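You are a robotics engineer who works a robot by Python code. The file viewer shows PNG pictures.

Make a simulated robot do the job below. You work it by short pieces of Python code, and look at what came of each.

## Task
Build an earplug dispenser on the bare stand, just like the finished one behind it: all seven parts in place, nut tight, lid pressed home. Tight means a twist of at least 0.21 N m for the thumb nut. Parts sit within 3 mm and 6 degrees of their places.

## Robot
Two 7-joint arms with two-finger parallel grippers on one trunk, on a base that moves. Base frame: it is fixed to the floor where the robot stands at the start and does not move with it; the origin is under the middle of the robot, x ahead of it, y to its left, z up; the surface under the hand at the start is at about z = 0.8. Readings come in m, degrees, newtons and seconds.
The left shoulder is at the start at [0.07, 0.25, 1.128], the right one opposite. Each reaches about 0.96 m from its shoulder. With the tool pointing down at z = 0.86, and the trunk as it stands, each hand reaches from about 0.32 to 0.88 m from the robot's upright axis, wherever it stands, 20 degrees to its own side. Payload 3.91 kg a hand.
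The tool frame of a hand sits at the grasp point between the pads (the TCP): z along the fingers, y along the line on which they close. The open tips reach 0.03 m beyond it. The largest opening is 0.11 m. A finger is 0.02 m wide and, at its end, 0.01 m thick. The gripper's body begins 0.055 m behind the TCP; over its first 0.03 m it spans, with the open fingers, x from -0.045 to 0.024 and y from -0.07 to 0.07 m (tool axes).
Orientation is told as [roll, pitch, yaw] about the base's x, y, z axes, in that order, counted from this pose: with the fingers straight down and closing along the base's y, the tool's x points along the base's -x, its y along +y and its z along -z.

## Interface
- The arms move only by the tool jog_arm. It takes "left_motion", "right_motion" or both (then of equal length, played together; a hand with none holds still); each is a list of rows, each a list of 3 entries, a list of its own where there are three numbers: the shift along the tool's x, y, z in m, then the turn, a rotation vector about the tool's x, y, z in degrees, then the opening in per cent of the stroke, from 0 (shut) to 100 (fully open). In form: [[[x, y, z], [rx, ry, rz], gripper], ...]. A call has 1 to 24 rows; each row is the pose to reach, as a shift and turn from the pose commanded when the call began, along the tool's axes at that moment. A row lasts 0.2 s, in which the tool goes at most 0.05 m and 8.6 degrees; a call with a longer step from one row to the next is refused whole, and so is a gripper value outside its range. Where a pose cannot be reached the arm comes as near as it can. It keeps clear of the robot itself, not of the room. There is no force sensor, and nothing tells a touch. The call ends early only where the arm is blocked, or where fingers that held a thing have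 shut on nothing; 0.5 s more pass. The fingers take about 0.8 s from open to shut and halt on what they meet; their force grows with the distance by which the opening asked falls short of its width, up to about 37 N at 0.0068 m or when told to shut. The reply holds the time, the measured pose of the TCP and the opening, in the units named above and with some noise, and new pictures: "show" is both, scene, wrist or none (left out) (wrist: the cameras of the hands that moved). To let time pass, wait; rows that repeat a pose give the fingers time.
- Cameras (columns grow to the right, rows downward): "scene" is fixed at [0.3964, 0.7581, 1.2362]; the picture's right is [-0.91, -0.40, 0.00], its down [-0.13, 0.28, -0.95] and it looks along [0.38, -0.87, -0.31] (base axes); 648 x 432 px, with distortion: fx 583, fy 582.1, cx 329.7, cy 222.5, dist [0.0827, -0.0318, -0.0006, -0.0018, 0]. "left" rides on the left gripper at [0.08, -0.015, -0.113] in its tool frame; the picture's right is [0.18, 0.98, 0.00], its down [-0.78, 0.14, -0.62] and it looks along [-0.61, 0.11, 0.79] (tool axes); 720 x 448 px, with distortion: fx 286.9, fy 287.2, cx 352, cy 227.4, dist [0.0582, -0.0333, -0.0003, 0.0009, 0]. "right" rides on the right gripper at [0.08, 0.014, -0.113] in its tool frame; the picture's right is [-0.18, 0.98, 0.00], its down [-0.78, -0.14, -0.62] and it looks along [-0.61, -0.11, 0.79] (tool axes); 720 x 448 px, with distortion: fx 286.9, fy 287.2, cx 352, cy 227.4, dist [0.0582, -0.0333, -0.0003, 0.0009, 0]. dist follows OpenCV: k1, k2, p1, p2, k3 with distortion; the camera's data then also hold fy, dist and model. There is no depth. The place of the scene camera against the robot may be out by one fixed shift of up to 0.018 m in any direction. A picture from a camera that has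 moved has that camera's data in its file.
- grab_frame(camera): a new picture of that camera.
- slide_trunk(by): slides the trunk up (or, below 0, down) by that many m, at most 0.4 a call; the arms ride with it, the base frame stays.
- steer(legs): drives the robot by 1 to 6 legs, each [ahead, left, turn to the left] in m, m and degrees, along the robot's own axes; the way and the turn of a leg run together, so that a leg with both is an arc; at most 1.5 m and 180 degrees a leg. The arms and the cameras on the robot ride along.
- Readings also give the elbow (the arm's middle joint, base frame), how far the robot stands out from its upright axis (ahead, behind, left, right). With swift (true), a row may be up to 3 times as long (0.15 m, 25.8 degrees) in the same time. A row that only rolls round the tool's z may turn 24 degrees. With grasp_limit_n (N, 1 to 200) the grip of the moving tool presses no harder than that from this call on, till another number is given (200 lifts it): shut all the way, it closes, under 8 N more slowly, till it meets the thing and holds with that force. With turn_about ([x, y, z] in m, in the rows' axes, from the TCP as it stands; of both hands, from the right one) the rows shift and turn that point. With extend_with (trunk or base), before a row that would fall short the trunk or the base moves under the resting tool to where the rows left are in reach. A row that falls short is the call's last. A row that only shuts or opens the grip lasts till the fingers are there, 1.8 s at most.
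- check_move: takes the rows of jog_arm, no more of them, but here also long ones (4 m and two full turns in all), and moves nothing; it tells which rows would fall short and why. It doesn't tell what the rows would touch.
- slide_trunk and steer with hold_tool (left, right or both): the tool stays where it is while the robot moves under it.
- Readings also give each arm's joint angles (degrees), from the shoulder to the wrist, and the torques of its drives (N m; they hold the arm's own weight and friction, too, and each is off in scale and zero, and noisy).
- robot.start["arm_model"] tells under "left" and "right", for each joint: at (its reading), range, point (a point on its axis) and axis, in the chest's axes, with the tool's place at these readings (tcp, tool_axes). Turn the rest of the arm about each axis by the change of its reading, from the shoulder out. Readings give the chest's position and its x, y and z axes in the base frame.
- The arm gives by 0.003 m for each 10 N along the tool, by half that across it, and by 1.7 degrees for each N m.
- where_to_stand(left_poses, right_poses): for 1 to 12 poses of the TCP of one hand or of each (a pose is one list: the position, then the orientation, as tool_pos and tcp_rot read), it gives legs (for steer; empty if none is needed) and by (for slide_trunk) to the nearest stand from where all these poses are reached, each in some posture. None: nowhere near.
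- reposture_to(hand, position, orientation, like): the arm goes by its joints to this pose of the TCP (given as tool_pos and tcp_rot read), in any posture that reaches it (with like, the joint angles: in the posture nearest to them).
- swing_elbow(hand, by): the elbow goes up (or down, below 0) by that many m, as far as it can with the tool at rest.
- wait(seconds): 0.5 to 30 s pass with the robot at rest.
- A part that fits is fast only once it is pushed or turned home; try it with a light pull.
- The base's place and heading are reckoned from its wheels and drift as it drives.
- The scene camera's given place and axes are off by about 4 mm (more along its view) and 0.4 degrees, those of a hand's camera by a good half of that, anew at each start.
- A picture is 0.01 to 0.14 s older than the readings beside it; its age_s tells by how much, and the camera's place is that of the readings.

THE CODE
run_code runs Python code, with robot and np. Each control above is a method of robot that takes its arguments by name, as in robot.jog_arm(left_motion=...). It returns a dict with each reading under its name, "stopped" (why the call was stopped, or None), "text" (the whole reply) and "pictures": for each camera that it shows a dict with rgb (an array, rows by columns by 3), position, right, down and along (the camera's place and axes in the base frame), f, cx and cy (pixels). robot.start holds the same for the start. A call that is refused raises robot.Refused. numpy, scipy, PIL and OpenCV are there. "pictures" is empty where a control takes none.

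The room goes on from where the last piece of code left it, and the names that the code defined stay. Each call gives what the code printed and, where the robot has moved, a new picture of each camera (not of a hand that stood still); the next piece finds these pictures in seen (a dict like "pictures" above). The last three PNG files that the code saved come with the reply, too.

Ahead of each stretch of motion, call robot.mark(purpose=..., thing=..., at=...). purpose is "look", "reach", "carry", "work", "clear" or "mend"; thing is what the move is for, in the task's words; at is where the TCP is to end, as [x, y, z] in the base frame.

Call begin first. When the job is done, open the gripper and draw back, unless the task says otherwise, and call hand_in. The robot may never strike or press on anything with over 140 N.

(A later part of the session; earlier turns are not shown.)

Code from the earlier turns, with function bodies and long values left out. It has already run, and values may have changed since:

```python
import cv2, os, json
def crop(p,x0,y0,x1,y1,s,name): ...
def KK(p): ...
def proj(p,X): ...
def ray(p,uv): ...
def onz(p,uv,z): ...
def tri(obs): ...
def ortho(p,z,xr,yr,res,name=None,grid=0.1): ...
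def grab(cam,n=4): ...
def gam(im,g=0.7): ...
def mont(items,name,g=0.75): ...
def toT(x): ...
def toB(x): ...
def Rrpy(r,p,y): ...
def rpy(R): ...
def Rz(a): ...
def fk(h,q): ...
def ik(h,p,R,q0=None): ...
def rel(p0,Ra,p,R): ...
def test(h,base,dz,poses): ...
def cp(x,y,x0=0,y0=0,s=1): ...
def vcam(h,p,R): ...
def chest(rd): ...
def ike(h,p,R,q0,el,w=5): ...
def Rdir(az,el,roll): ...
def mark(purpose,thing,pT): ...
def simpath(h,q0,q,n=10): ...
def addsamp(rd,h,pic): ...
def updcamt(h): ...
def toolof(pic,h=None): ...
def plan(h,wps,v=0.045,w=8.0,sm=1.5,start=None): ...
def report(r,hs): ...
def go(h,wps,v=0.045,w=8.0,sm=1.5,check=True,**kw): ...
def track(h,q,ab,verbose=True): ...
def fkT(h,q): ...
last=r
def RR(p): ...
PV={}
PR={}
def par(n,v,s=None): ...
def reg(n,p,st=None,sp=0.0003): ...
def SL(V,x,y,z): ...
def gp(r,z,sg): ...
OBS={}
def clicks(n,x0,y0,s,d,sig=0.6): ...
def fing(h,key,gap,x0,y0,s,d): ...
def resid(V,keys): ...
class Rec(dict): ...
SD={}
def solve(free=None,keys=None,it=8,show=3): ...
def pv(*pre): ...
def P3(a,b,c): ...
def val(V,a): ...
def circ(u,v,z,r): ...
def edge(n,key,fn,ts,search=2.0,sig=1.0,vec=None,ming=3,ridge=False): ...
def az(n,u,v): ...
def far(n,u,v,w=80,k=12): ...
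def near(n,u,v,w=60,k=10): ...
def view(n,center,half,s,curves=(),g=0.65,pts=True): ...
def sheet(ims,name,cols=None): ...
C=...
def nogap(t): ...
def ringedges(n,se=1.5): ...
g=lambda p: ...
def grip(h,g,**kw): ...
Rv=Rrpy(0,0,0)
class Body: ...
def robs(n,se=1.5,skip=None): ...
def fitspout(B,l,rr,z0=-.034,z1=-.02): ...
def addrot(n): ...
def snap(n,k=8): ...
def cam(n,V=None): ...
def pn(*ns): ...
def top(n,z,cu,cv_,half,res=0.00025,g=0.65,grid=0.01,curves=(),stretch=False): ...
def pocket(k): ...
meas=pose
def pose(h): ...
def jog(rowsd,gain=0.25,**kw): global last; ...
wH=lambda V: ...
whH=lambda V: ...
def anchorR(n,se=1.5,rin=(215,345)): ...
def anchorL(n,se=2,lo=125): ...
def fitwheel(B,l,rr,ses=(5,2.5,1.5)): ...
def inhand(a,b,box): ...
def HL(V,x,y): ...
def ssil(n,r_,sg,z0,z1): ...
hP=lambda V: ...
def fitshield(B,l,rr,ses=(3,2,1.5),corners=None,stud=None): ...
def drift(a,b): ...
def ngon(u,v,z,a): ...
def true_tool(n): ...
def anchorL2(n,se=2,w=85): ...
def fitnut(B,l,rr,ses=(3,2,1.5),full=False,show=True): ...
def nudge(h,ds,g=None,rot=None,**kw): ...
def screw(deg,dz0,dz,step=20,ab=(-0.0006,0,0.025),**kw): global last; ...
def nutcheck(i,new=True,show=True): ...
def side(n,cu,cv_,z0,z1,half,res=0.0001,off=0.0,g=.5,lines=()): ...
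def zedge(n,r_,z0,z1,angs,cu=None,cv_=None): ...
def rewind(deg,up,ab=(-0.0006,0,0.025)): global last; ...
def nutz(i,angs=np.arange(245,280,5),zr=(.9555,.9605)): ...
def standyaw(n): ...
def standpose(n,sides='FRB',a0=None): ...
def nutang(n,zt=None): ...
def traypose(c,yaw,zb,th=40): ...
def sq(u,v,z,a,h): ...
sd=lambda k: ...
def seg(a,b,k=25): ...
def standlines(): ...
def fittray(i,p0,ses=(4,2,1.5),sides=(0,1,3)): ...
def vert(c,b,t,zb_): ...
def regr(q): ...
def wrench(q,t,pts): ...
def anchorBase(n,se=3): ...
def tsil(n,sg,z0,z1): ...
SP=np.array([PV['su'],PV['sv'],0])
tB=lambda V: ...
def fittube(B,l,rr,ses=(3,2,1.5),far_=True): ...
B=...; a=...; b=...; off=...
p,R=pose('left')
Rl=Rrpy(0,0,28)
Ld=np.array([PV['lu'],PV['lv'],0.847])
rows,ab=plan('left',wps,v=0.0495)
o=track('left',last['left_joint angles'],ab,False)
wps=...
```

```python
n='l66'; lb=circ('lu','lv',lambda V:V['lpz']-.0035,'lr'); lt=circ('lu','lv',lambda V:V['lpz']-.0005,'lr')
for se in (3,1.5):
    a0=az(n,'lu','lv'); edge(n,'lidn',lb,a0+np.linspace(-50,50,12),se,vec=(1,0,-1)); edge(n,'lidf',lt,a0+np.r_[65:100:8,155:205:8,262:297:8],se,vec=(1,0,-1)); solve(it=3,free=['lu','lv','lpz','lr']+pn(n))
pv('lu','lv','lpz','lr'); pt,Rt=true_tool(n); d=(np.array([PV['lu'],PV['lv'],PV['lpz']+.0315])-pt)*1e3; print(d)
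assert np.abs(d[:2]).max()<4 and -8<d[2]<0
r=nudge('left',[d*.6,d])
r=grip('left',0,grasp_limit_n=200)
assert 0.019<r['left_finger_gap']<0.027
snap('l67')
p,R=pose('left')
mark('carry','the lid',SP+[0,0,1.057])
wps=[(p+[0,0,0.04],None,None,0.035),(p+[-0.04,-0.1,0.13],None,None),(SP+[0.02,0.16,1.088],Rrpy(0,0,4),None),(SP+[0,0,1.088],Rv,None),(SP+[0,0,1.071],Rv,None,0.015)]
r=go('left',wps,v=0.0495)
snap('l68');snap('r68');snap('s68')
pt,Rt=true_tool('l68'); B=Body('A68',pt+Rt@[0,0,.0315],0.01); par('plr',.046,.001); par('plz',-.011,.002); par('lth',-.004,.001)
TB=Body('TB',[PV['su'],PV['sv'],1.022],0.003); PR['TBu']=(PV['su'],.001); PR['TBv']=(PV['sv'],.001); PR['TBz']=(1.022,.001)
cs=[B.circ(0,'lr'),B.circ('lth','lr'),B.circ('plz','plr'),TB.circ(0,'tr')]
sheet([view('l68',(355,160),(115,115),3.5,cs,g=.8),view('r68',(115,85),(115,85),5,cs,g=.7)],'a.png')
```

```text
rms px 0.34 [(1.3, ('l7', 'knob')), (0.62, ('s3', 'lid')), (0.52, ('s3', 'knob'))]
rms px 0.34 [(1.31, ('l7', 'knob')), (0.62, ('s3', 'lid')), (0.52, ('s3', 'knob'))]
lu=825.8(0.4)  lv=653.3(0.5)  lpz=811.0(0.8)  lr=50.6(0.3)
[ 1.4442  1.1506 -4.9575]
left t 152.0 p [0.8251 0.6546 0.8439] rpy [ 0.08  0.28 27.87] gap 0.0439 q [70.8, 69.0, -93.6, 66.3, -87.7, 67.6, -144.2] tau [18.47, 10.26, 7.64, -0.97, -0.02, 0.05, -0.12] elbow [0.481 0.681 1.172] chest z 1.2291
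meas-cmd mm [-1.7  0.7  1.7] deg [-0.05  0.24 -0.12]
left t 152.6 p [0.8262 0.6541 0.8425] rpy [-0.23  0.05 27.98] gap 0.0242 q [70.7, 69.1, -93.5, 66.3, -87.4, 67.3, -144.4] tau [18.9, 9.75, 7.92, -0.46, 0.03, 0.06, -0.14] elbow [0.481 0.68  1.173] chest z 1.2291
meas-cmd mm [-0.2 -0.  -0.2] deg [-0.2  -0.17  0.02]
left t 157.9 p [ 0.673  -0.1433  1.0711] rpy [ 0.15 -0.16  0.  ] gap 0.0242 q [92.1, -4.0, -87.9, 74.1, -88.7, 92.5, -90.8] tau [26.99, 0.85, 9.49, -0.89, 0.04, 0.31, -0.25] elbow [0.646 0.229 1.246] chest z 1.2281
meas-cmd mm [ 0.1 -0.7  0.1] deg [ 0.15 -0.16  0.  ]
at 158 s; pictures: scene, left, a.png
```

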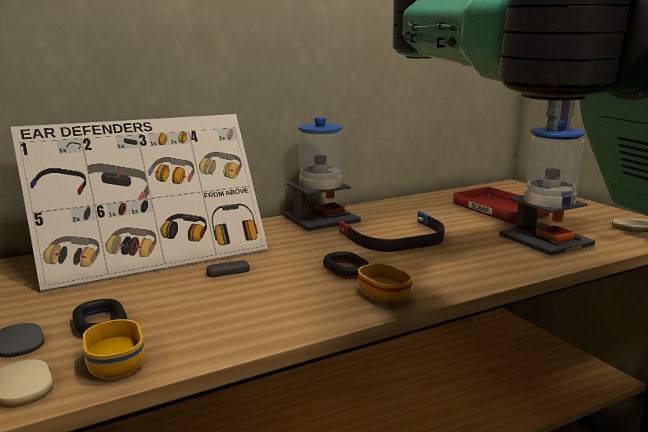

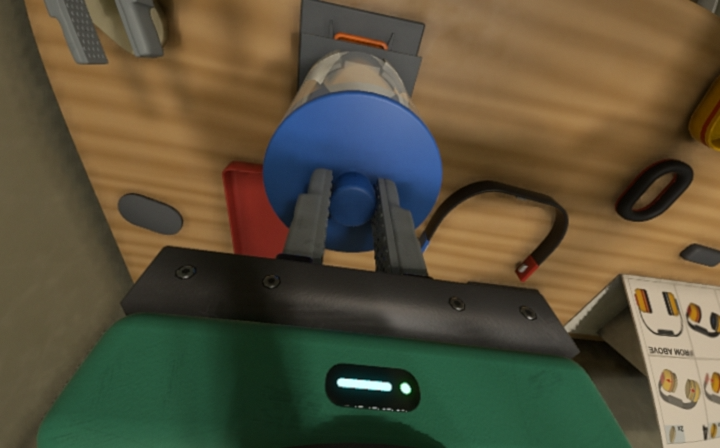

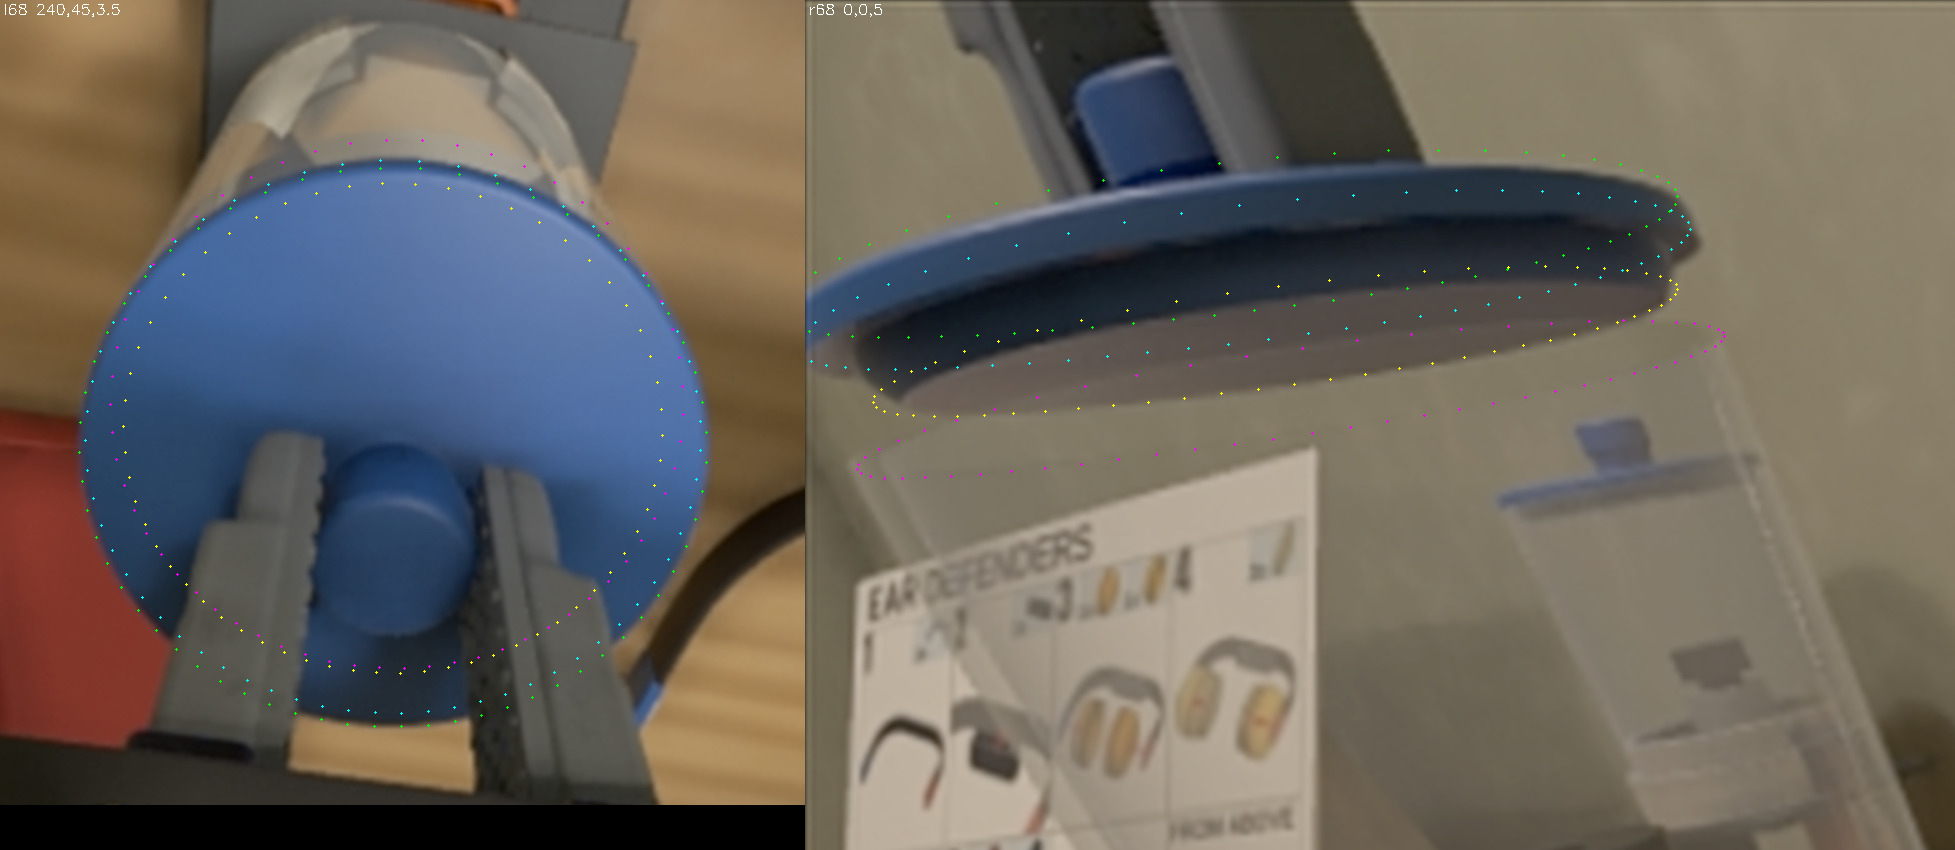

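```python
import inspect
print(pose('left'), meas('left'))
print({k:round(v,4) for k,v in PV.items() if k.startswith(('A68','TB','su','sv','lr','lth','plr','plz'))})
```

```text
(array([ 0.673 , -0.1428,  1.071 ]), array([[-1.    , -0.    ,  0.0007],
       [-0.    ,  1.    ,  0.0006],
       [-0.0007,  0.0006, -1.    ]])) (array([ 0.673 , -0.1433,  1.0711]), array([[-1.    , -0.    ,  0.0029],
       [-0.    ,  1.    ,  0.0025],
       [-0.0029,  0.0025, -1.    ]]))
{'su': np.float64(0.6729), 'sv': np.float64(-0.1426), 'lr': np.float64(0.0506), 'A68u': 0.6731, 'A68v': -0.1432, 'A68z': 1.0396, 'A68a': 0.0, 'A68b': 0.0, 'plr': 0.046, 'plz': -0.011, 'lth': -0.004, 'TBu': 0.6729, 'TBv': -0.1426, 'TBz': 1.022, 'TBa': 0.0, 'TBb': 0.0}
at 158 s; pictures: none, as the robot has not moved
```

```python
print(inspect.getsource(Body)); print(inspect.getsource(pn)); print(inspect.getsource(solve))
a=side('r68',PV['su'],PV['sv'],1.0,1.06,.065,0.00015)
b=view('l68',(352,224),(300,200),1.5,[B.circ(0,'lr'),TB.circ(0,0.05)])
sheet([a],'a.png'); sheet([b],'b.png')
sheet([side('s68',PV['su'],PV['sv'],0.98,1.07,.08,0.0002)],'c.png')
```

```text
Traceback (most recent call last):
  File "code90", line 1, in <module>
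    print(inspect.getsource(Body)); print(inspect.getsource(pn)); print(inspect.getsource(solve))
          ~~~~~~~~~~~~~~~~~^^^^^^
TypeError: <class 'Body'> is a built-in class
at 158 s; pictures: none, as the robot has not moved
```

```python
a=side('r68',PV['su'],PV['sv'],1.0,1.06,.065,0.00015)
b=view('l68',(352,224),(300,200),1.5,[B.circ(0,'lr'),TB.circ(0,0.05)])
sheet([a],'a.png'); sheet([b],'b.png')
sheet([side('s68',PV['su'],PV['sv'],0.98,1.07,.08,0.0002)],'c.png')
```

```text
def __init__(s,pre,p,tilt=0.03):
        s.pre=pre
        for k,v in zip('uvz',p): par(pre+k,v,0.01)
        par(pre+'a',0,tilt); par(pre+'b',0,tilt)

at 158 s; pictures: a.png, b.png, c.png
```

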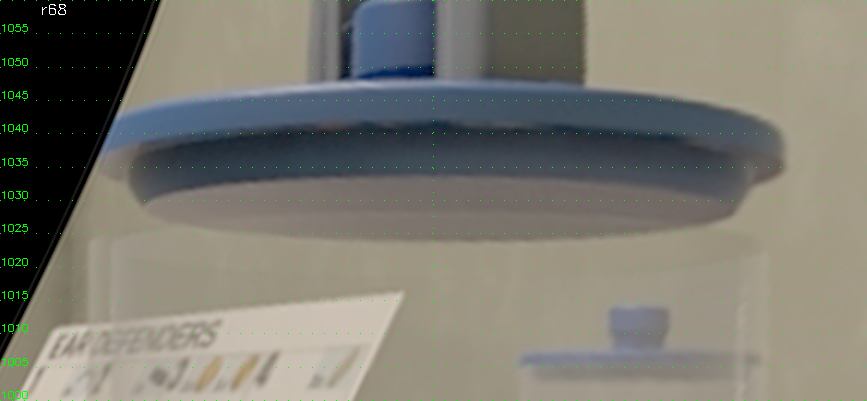

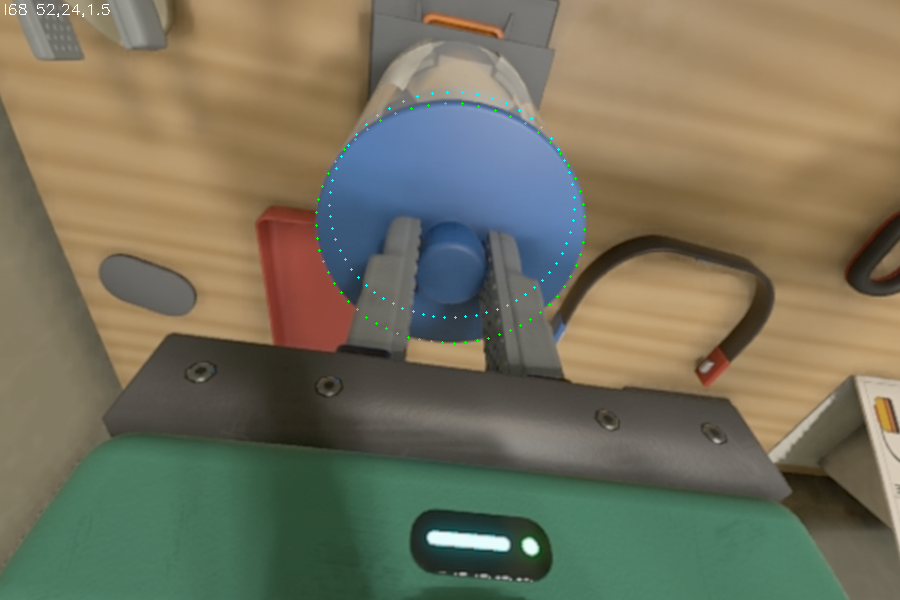

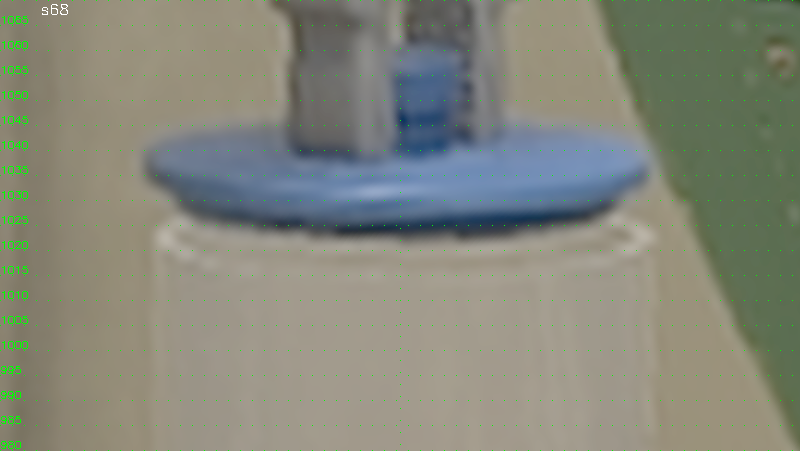

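```python
def enh(im,lo=None,hi=None):
    g=im.astype(float); lo=np.percentile(g,20) if lo is None else lo; hi=np.percentile(g,97) if hi is None else hi
    return np.clip((g-lo)/(hi-lo)*255,0,255).astype(np.uint8)
for se in (3,1.5):
    anchorR('r68',se,rin=None); solve(free=pn('r68'),it=4)
print([round(PV[k]*1e3,2) for k in pn('r68')])
a=side('r68',PV['su'],PV['sv'],0.9,1.06,.065,0.00015)
sheet([enh(a,90,190)],'a.png')
a=side('s68',PV['su'],PV['sv'],0.89,1.06,.07,0.0002)
sheet([enh(a,110,200)],'b.png')
sheet([view('l68',(352,100),(90,70),5,[TB.circ(0,0.05)],pts=False)],'c.png')
```

```text
rms px 0.92 [(1.45, ('r68', 'gL')), (1.39, ('r68', 'rsh')), (0.28, ('r68', 'gR2'))]
rms px 0.30 [(0.48, ('r68', 'rsh')), (0.27, ('r68', 'gR2')), (0.24, ('r68', 'rbout'))]
[np.float64(0.6), np.float64(-0.18), np.float64(0.32), np.float64(-0.57), np.float64(-0.44), np.float64(-0.19)]
at 158 s; pictures: a.png, b.png, c.png
```

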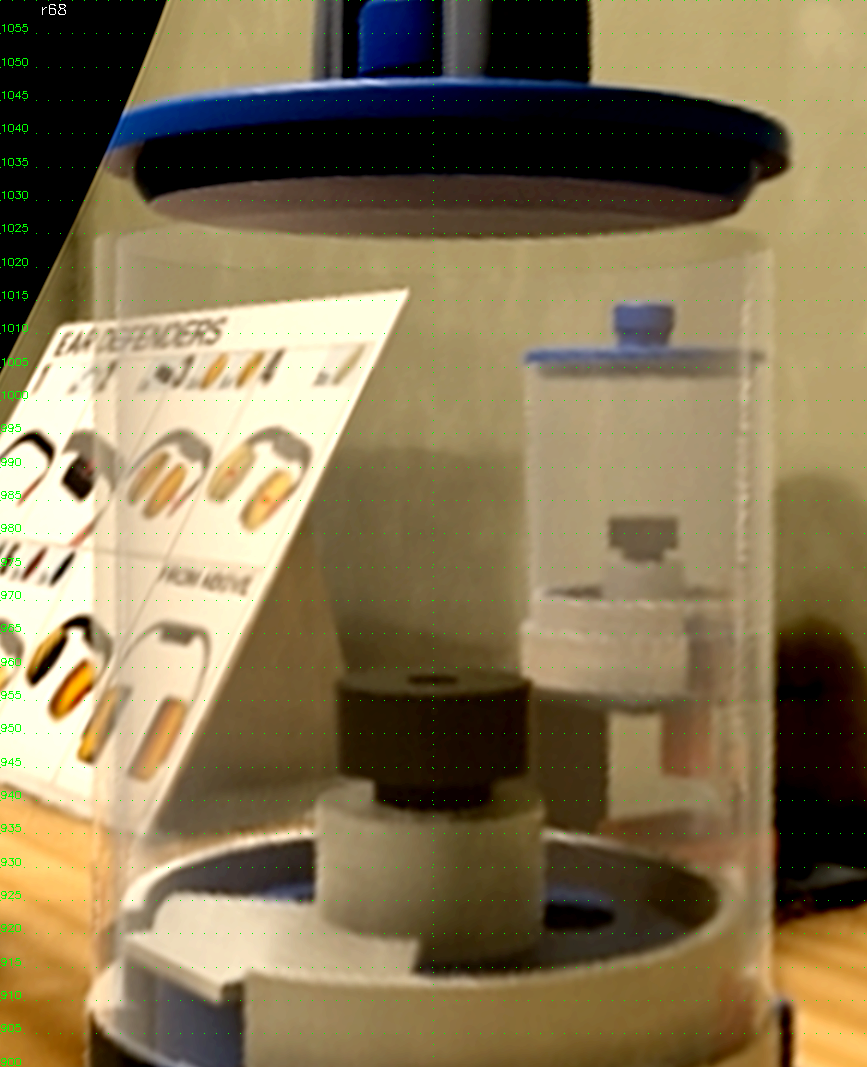

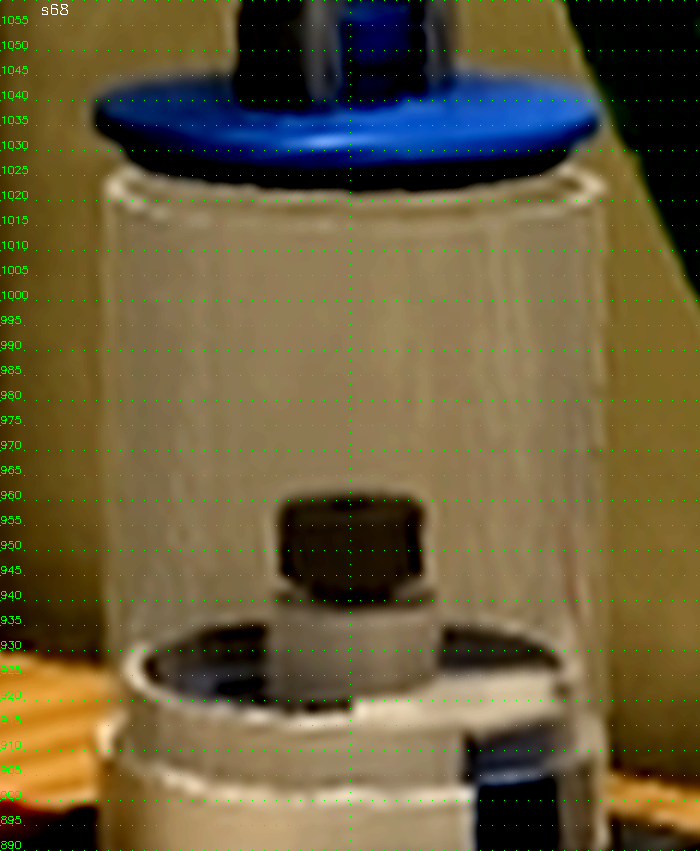

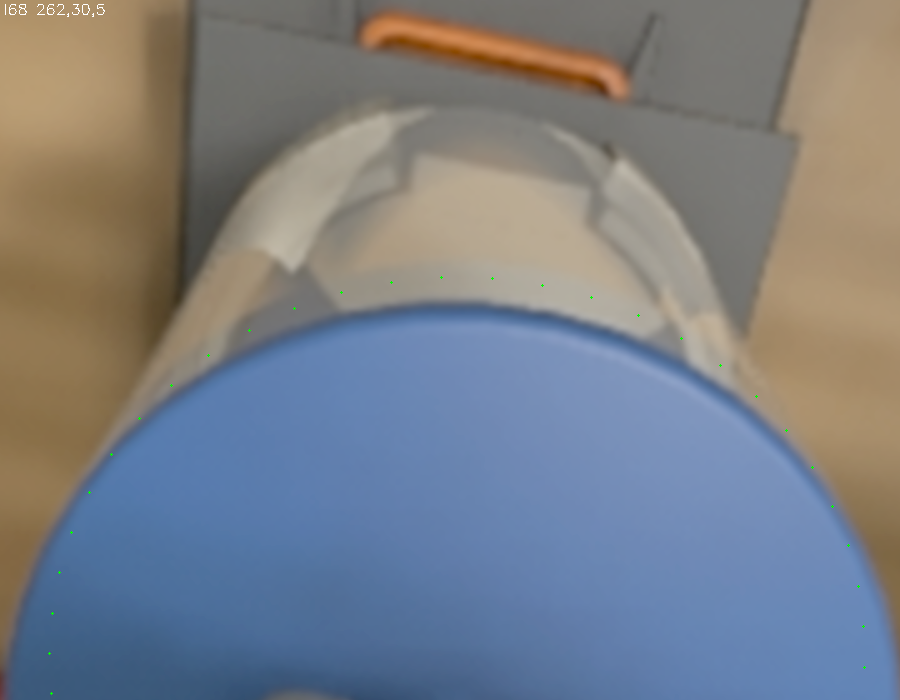

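```python
par('pbr',0.0445,0.003)
PV['A68u']=0.6752; PV['A68v']=-0.1425; PV['A68z']=1.0400
a0=B.az('r68')
for se in (3,2,1.2):
    edge('r68','ltop',B.circ(0,'lr'),np.linspace(a0-60,a0+75,24),se,vec=(1,0.5,0)) 
    edge('r68','ltop',B.circ(0,'lr'),np.linspace(a0-60,a0+75,24),se)
    edge('r68','pb',B.circ('plz','pbr'),np.linspace(a0-70,a0+70,24),se)
    edge('r68','pb2',B.circ('plz','pbr'),np.linspace(a0+110,a0+250,24),se)
    for sg in (-1,1): edge('r68','ps%d'%sg,B.sil('r68','plr',sg,-.0055,-.0075),np.linspace(0,360,4),se)
    solve(free=B.names()+['plz','pbr','plr'],it=4)
print({k:(round(PV[k],4),round(SD[k],4)) for k in B.names()+['plz','pbr','plr']})
sheet([view('r68',('A68u','A68v','A68z'),(90,70),5,[B.circ(0,'lr'),B.circ('plz','pbr')])],'a.png')
wrench(last['left_joint angles'],last['left_joint torques'],{'mid':(0,0,.03)})
```

```text
rms px 0.29 [(0.48, ('r68', 'ltop')), (0.2, ('r68', 'ps1')), (0.18, ('r68', 'pb2'))]
rms px 0.43 [(0.76, ('r68', 'ltop')), (0.32, ('r68', 'ps1')), (0.2, ('r68', 'pb'))]
rms px 0.30 [(0.52, ('r68', 'ltop')), (0.42, ('r68', 'ps1')), (0.17, ('r68', 'pb2'))]
{'A68u': (np.float64(0.6753), np.float64(0.0019)), 'A68v': (np.float64(-0.1418), np.float64(0.0026)), 'A68z': (np.float64(1.0394), np.float64(0.0007)), 'A68a': (np.float64(0.0001), np.float64(0.0029)), 'A68b': (np.float64(-0.0073), np.float64(0.003)), 'plz': (np.float64(-0.0108), np.float64(0.0004)), 'pbr': (np.float64(0.0439), np.float64(0.0008)), 'plr': (np.float64(0.0461), np.float64(0.0005))}
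ext tau [ 0.09  0.99 -0.5   0.18 -0.07 -0.14  0.15]
Traceback (most recent call last):
  File "code93", line 13, in <module>
    wrench(last['left_joint angles'],last['left_joint torques'],{'mid':(0,0,.03)})
    ~~~~~~^^^^^^^^^^^^^^^^^^^^^^^^^^^^^^^^^^^^^^^^^^^^^^^^^^^^^^^^^^^^^^^^^^^^^^^^
  File "code76", line 17, in wrench
    J=np.cross(ax,a+b@np.array(pp)-ps)/sg[:,None]; f=np.linalg.lstsq(J,e/sg,rcond=None)[0]; print('  ',n,(cR@f).round(1),'chi2',round(np.sum((J@f-e/sg)**2),1))
                                       ~~^^^^^^^^
TypeError: 'int' object is not subscriptable
at 158 s; pictures: a.png
```

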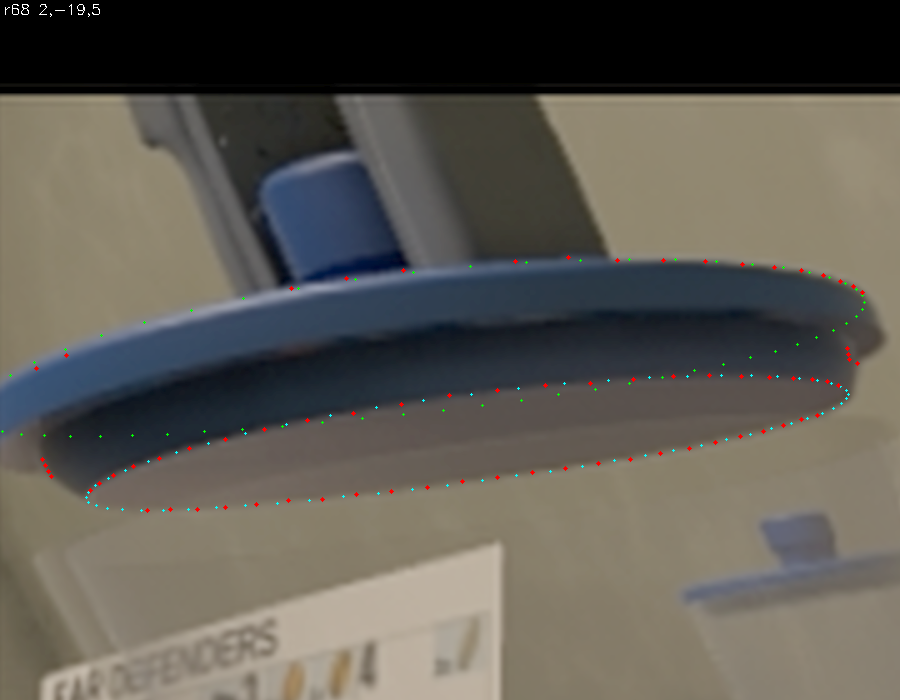

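```python
q0=(last['left_joint angles'],last['left_joint torques'])
mark('carry','lid',[0.6707,-0.1431,1.063])
r=nudge('left',[(-1.2,-0.15,-1),(-2.3,-0.3,-3),(-2.3,-0.3,-5.5),(-2.3,-0.3,-7.5)],gain=0)
print(meas('left')[0], last['left_joint torques'], q0[1])
snap('r69'); snap('s69'); snap('l69')
for se in (3,1.5):
    anchorR('r69',se,rin=None); solve(free=pn('r69'),it=4)
a=side('r69',PV['su'],PV['sv'],1.0,1.06,.065,0.00015)
b=side('s69',PV['su'],PV['sv'],1.0,1.06,.065,0.00015)
sheet([np.vstack([enh(a,70,190),enh(b,90,200)])],'a.png')
```

```text
left t 158.9 p [ 0.672  -0.1425  1.0614] rpy [ 0.13 -0.1   0.16] gap 0.0242 q [91.5, -4.0, -88.4, 74.6, -89.2, 91.9, -90.4] tau [27.91, 2.27, 9.03, -0.4, -0.03, 0.12, -0.11] elbow [0.648 0.228 1.24 ] chest z 1.2281
meas-cmd mm [ 1.4  0.6 -2.1] deg [ 0.1  -0.06  0.16]
[ 0.672  -0.1425  1.0614] [27.91, 2.27, 9.03, -0.4, -0.03, 0.12, -0.11] [26.99, 0.85, 9.49, -0.89, 0.04, 0.31, -0.25]
rms px 0.88 [(1.42, ('r69', 'rsh')), (1.2, ('r69', 'gL')), (0.33, ('r69', 'gR2'))]
rms px 0.34 [(0.48, ('r69', 'rbout')), (0.36, ('r69', 'rsh')), (0.3, ('r69', 'gR2'))]
at 159 s; pictures: scene, left, a.png
```

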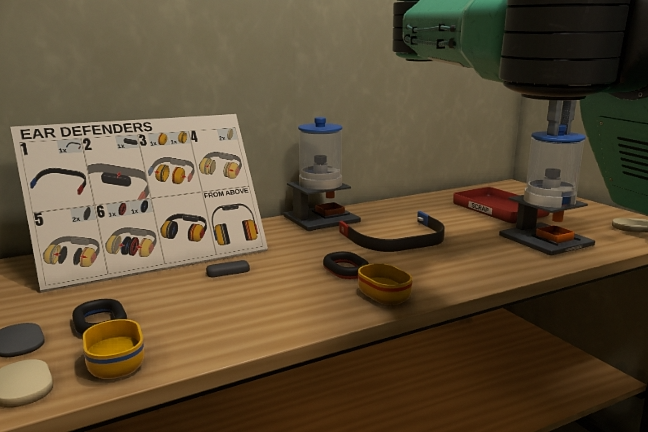

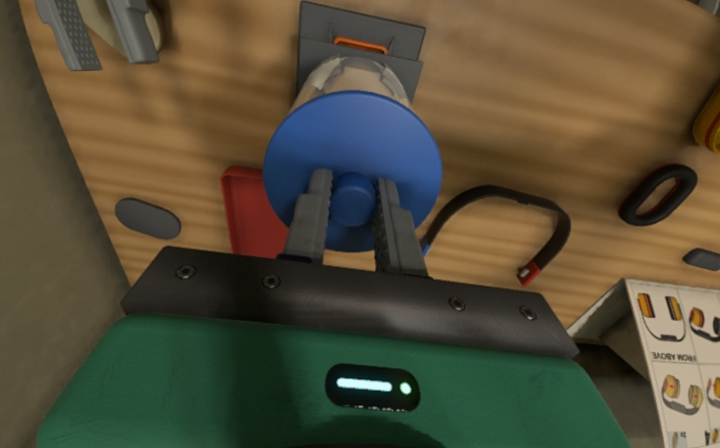

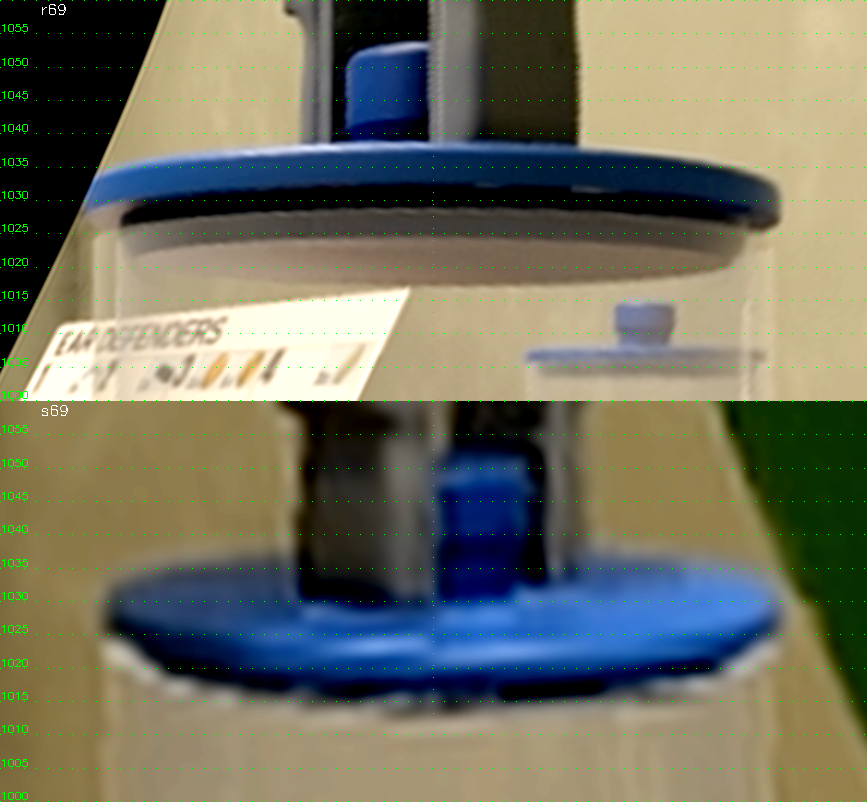

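```python
sg=np.array([0.6,0.6,0.4,0.4,0.1,0.1,0.1])
wrench(last['left_joint angles'],last['left_joint torques'],{'mid':(0,0,.03)})
mark('work','lid',[0.6707,-0.1431,1.0535])
r=nudge('left',[(0,0,-2),(0,0,-4),(0,0,-6),(0,0,-8),(0,0,-10)],gain=0)
wrench(last['left_joint angles'],last['left_joint torques'],{'mid':(0,0,.03)})
snap('r70'); snap('s70'); snap('l70')
for se in (3,1.5):
    anchorR('r70',se,rin=None); solve(free=pn('r70'),it=4)
a=side('r70',PV['su'],PV['sv'],1.0,1.06,.065,0.00015)
b=side('s70',PV['su'],PV['sv'],1.0,1.06,.065,0.00015)
sheet([np.vstack([enh(a,40,190),enh(b,60,200)])],'a.png')
```

```text
ext tau [-0.88 -0.54 -0.01 -0.25 -0.    0.05  0.01]
   mid [-0.1  0.  -0.8] chi2 2.6
left t 160.2 p [ 0.6725 -0.1423  1.0571] rpy [-0.18 -0.23  0.16] gap 0.0242 q [91.1, -4.0, -88.6, 74.5, -89.5, 91.4, -90.6] tau [18.98, 0.76, 3.13, -0.57, -0.41, -0.01, -0.19] elbow [0.647 0.228 1.238] chest z 1.2288
meas-cmd mm [1.9 0.8 3.6] deg [-0.21 -0.19  0.16]
ext tau [ 8.08  0.88  5.89 -0.03  0.38  0.17  0.09]
   mid [-1.3  1.1 16.6] chi2 6.1
rms px 0.68 [(1.2, ('r70', 'rsh')), (0.73, ('r70', 'gL')), (0.33, ('r70', 'rbout'))]
rms px 0.32 [(0.47, ('r70', 'rsh')), (0.32, ('r70', 'rbout')), (0.31, ('r70', 'gL'))]
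at 160 s; pictures: scene, a.png
```

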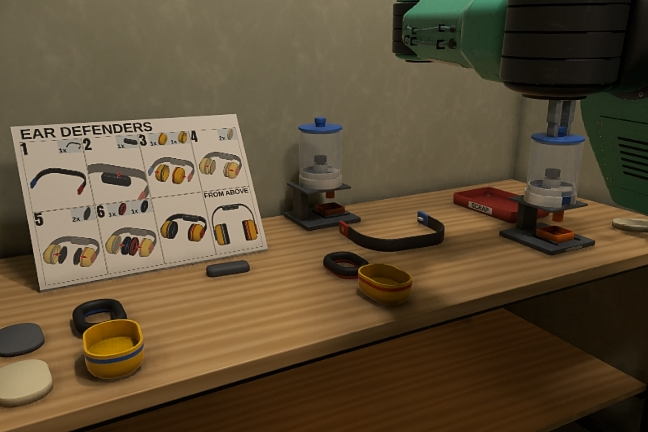

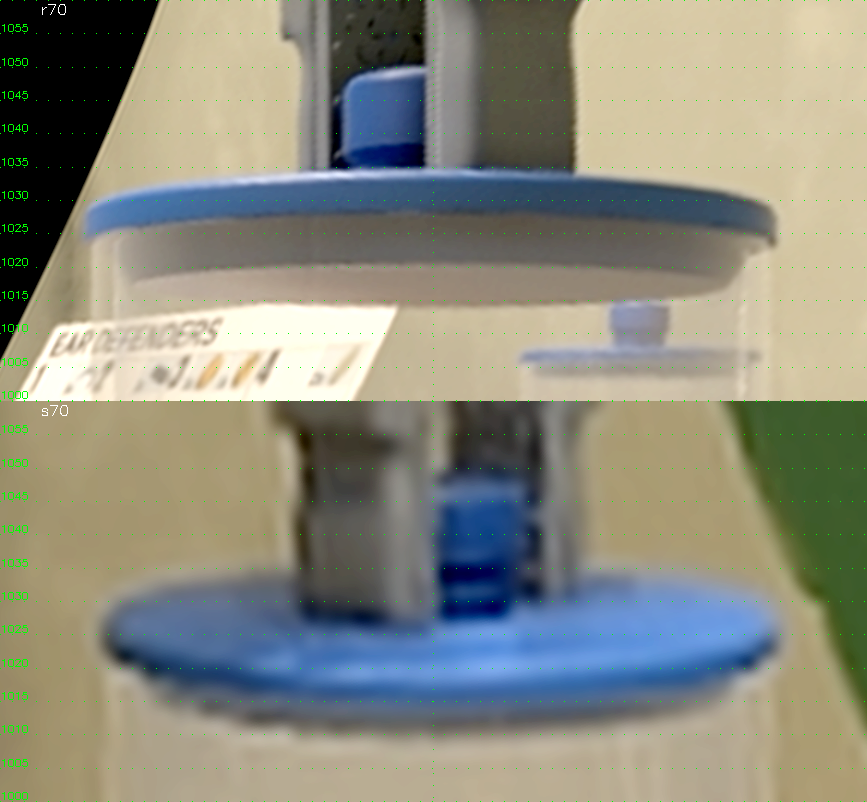

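```python
mark('work','lid',[0.6707,-0.1431,1.0455])
r=nudge('left',[(0,0,-2.5),(0,0,-5),(0,0,-7),(0,0,-8)],gain=0)
wrench(last['left_joint angles'],last['left_joint torques'],{'mid':(0,0,.03)})
snap('r71'); snap('s71'); snap('l71')
for se in (3,1.5):
    anchorR('r71',se,rin=None); solve(free=pn('r71'),it=4)
a=side('r71',PV['su'],PV['sv'],0.88,1.06,.065,0.0002)
b=side('r70',PV['su'],PV['sv'],0.88,1.06,.065,0.0002)
sheet([np.hstack([enh(a,40,210),enh(b,40,210)])],'a.png')
d=np.abs(cam('r71')['rgb'].astype(float)-cam('r70')['rgb'].astype(float))
sheet([cv2.resize(np.clip(d*8,0,255).astype(np.uint8)[:330,:400],None,fx=2.5,fy=2.5)],'b.png')
```

```text
left t 161.3 p [ 0.6708 -0.1433  1.0578] rpy [-0.15 -0.37  0.14] gap 0.0242 q [91.1, -4.0, -88.6, 74.4, -89.7, 91.3, -90.7] tau [9.77, 0.48, -3.23, -0.28, 0.17, 0.06, -0.12] elbow [0.647 0.228 1.238] chest z 1.2296
meas-cmd mm [ 0.2 -0.2 12.3] deg [-0.18 -0.33  0.14]
ext tau [17.31  1.16 12.25 -0.32 -0.21  0.1   0.02]
   mid [ 0.7  0.7 34.1] chi2 1.0
rms px 0.77 [(1.39, ('r71', 'rsh')), (0.71, ('r71', 'gL')), (0.3, ('r71', 'rbout'))]
rms px 0.32 [(0.5, ('r71', 'rsh')), (0.29, ('r71', 'gL')), (0.28, ('r71', 'gR'))]
at 161 s; pictures: scene, a.png, b.png
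```

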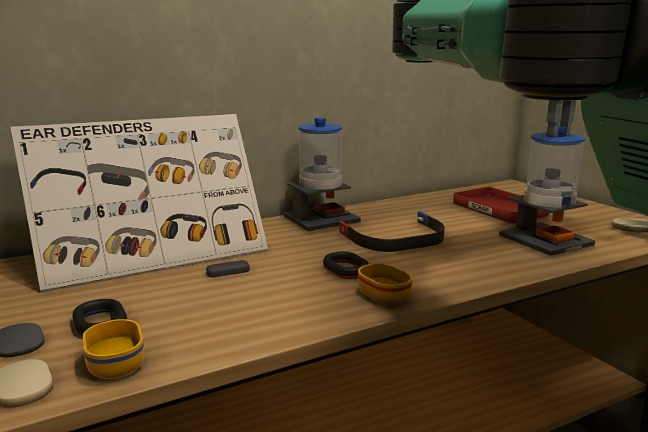

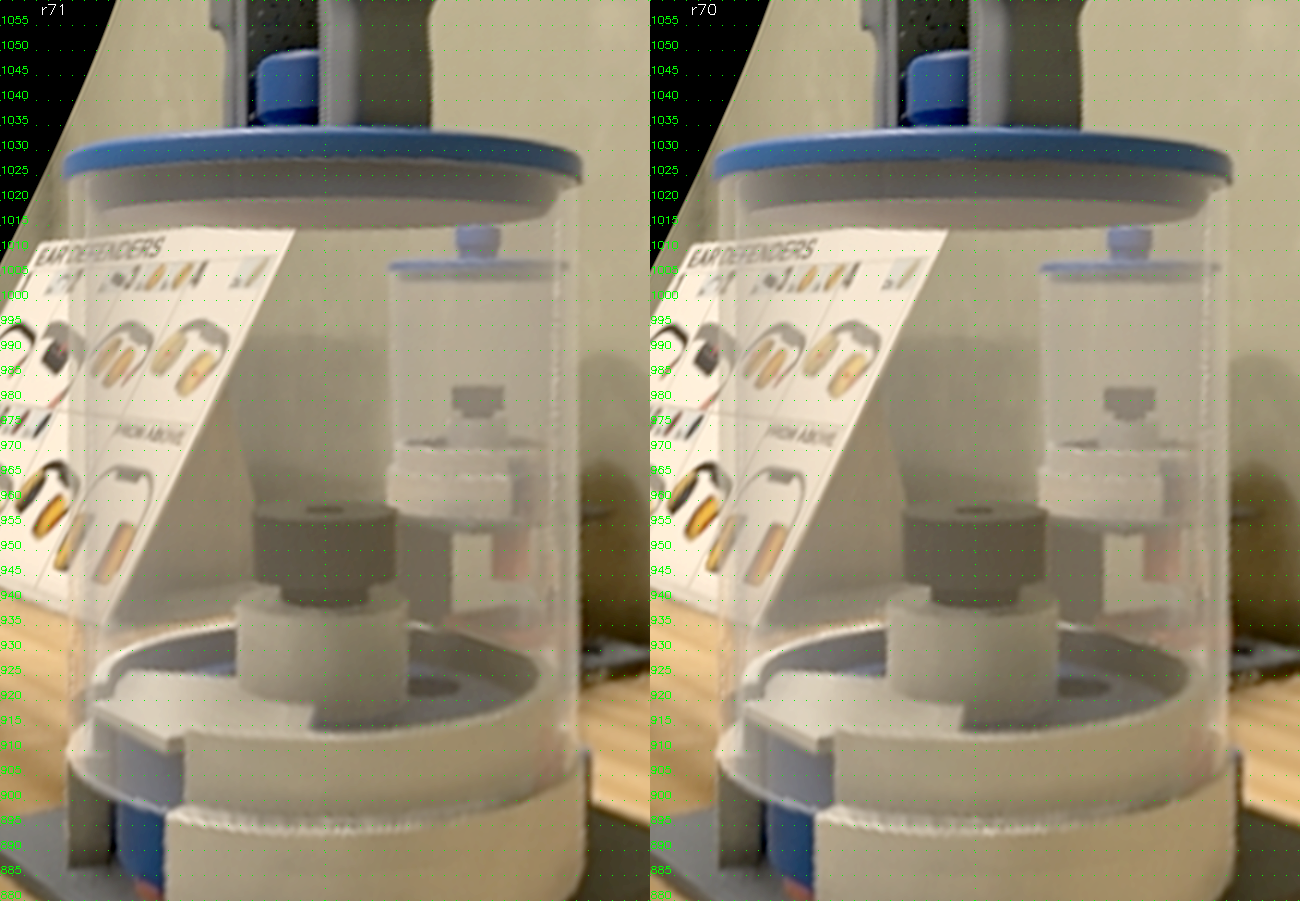

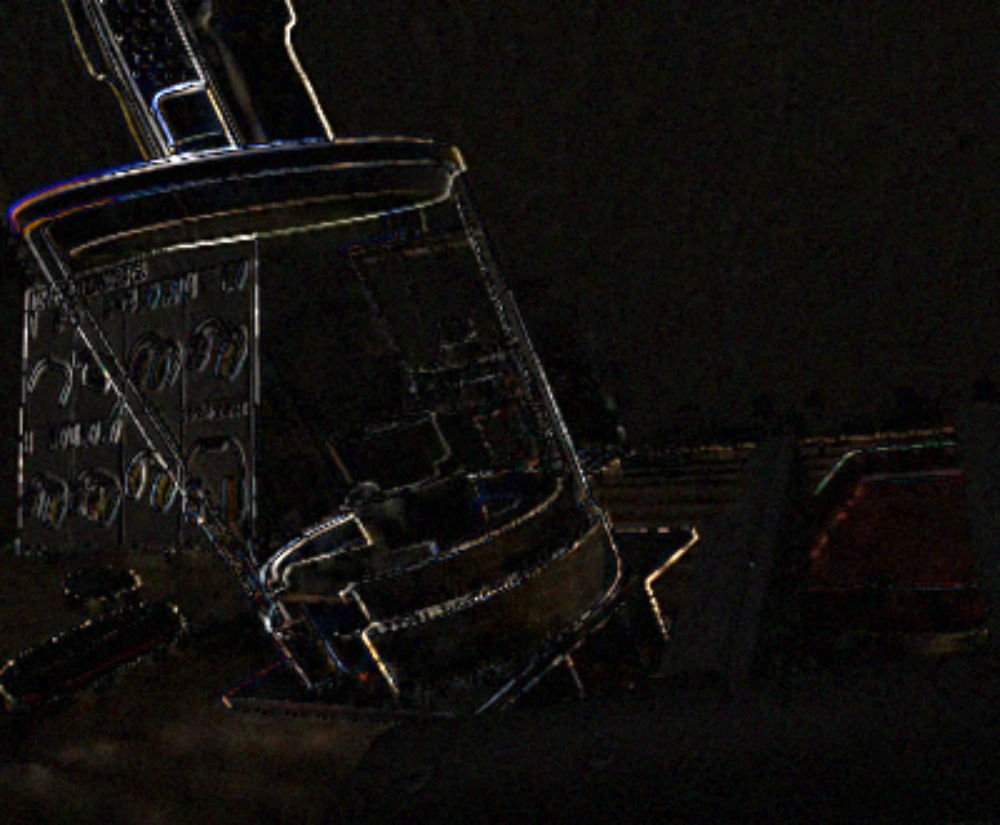

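```python
mark('work','lid',[0.6707,-0.1431,1.0605])
r=nudge('left',[(0,0,4),(0,0,9),(0,0,13),(0,0,15)],gain=0)
wrench(last['left_joint angles'],last['left_joint torques'],{'mid':(0,0,.03)})
snap('r72'); snap('s72'); snap('l72')
for se in (3,1.5):
    anchorR('r72',se,rin=None); solve(free=pn('r72'),it=4)
a=side('r71',PV['su'],PV['sv'],0.88,1.06,.065,0.0002)
b=side('r72',PV['su'],PV['sv'],0.88,1.06,.065,0.0002)
sheet([np.hstack([enh(a,40,210),enh(b,40,210)])],'a.png')
print(inhand('r71','r72',(20,50,190,90)), inhand('r71','r72',(140,185,200,225)), inhand('l71','l72',(325,165,380,235)))
```

```text
left t 162.5 p [ 0.6707 -0.1431  1.0583] rpy [ 0.1  -0.33  0.21] gap 0.0242 q [91.4, -4.0, -88.6, 74.7, -89.5, 91.6, -90.3] tau [26.7, 0.68, 8.86, -0.04, 0.26, 0.11, -0.12] elbow [0.645 0.231 1.237] chest z 1.2289
meas-cmd mm [ 0.  -0.  -2.2] deg [ 0.07 -0.29  0.21]
ext tau [ 0.32  1.03  0.17 -0.6  -0.3   0.06  0.02]
   mid [1.4 0.3 0.5] chi2 0.4
rms px 0.70 [(1.18, ('r72', 'rsh')), (0.83, ('r72', 'gL')), (0.33, ('r72', 'rbout'))]
rms px 0.31 [(0.41, ('r72', 'rsh')), (0.34, ('r72', 'gR2')), (0.32, ('r72', 'rbout'))]
(0.9943993014448848, array([-2.3433, -0.7708], dtype=float32)) (0.9643122350405515, array([-2.0498,  0.2871], dtype=float32)) (0.9961736623723152, array([-0.0582,  0.1077], dtype=float32))
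at 162 s; pictures: scene, a.png
```

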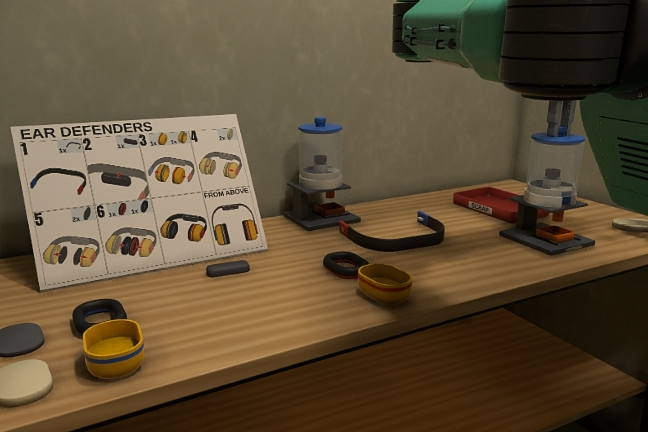

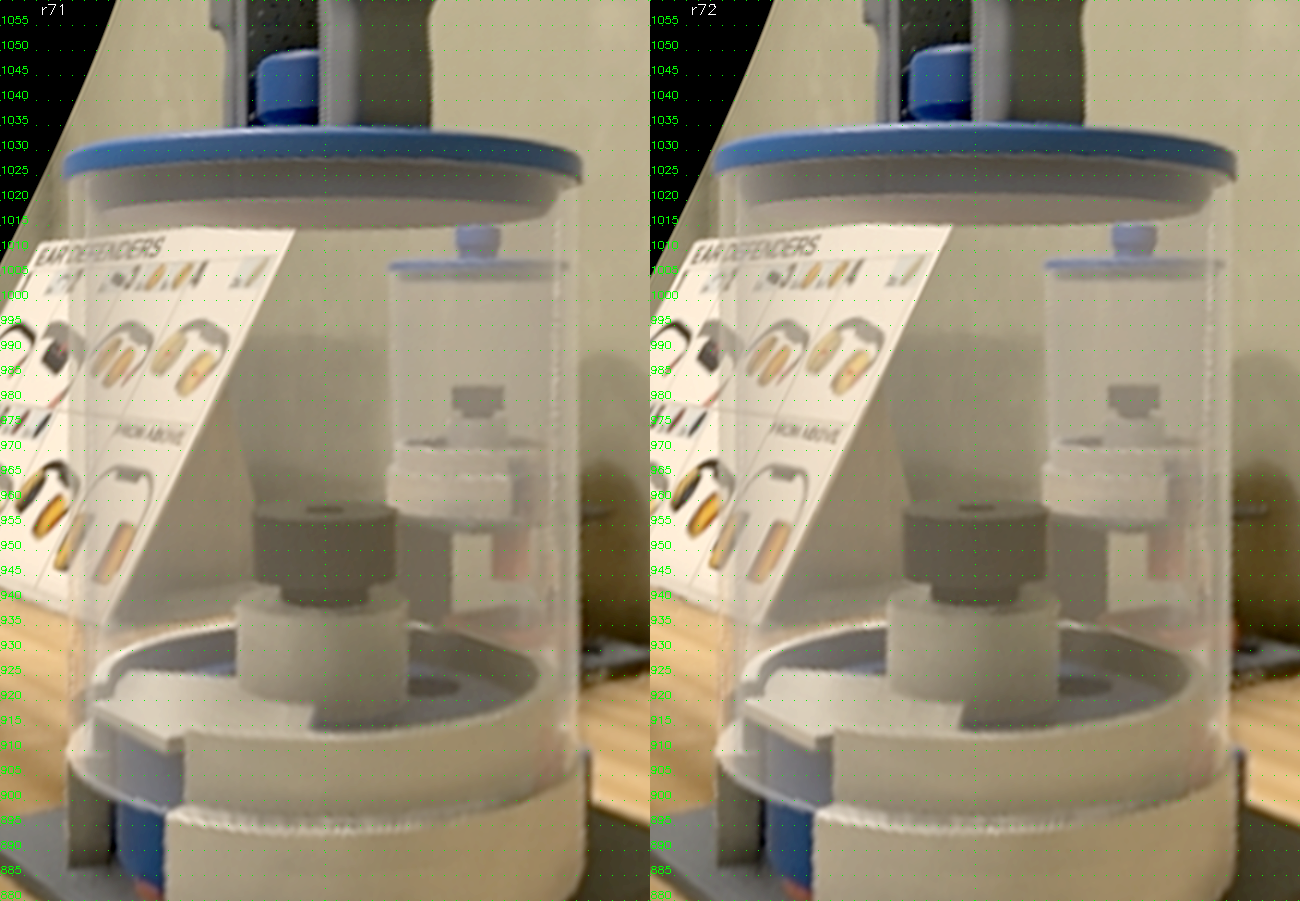

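```python
mark('work','lid',[0.6707,-0.1431,1.0625])
r=nudge('left',[(0,0,1),(0,0,2)],gain=0)
wrench(last['left_joint angles'],last['left_joint torques'],{'mid':(0,0,.03)})
snap('r73'); snap('s73')
for se in (3,1.5):
    anchorR('r73',se,rin=None); OBS.pop(('r73','rsh'),None); solve(free=pn('r73'),it=4)
a=side('r71',PV['su'],PV['sv'],0.88,1.06,.065,0.0002)
b=side('r73',PV['su'],PV['sv'],0.88,1.06,.065,0.0002)
sheet([np.hstack([enh(a,40,210),enh(b,40,210)])],'a.png')
print(inhand('r71','r73',(20,50,190,90)), inhand('r71','r73',(140,185,200,225)))
```

```text
left t 163.2 p [ 0.6709 -0.144   1.0608] rpy [ 0.15 -0.11  0.06] gap 0.0242 q [91.5, -3.9, -88.5, 74.8, -89.3, 91.8, -90.3] tau [28.38, 2.59, 9.81, 0.13, 0.04, 0.11, -0.11] elbow [0.646 0.229 1.24 ] chest z 1.2291
meas-cmd mm [ 0.2 -1.  -1.7] deg [ 0.11 -0.07  0.06]
ext tau [-1.36 -0.87 -0.78 -0.78 -0.07  0.06  0.01]
   mid [ 0.3  0.  -2.4] chi2 6.3
rms px 1.01 [(2.31, ('r73', 'gL')), (0.45, ('r73', 'rbout')), (0.36, ('r73', 'gR2'))]
rms px 0.28 [(0.38, ('r73', 'rbout')), (0.31, ('r73', 'gR2')), (0.18, ('r73', 'gR'))]
(0.9900893056083495, array([-3.4991, -2.1213], dtype=float32)) (0.9754110400865305, array([-1.7824,  0.2339], dtype=float32))
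at 163 s; pictures: scene, a.png
```

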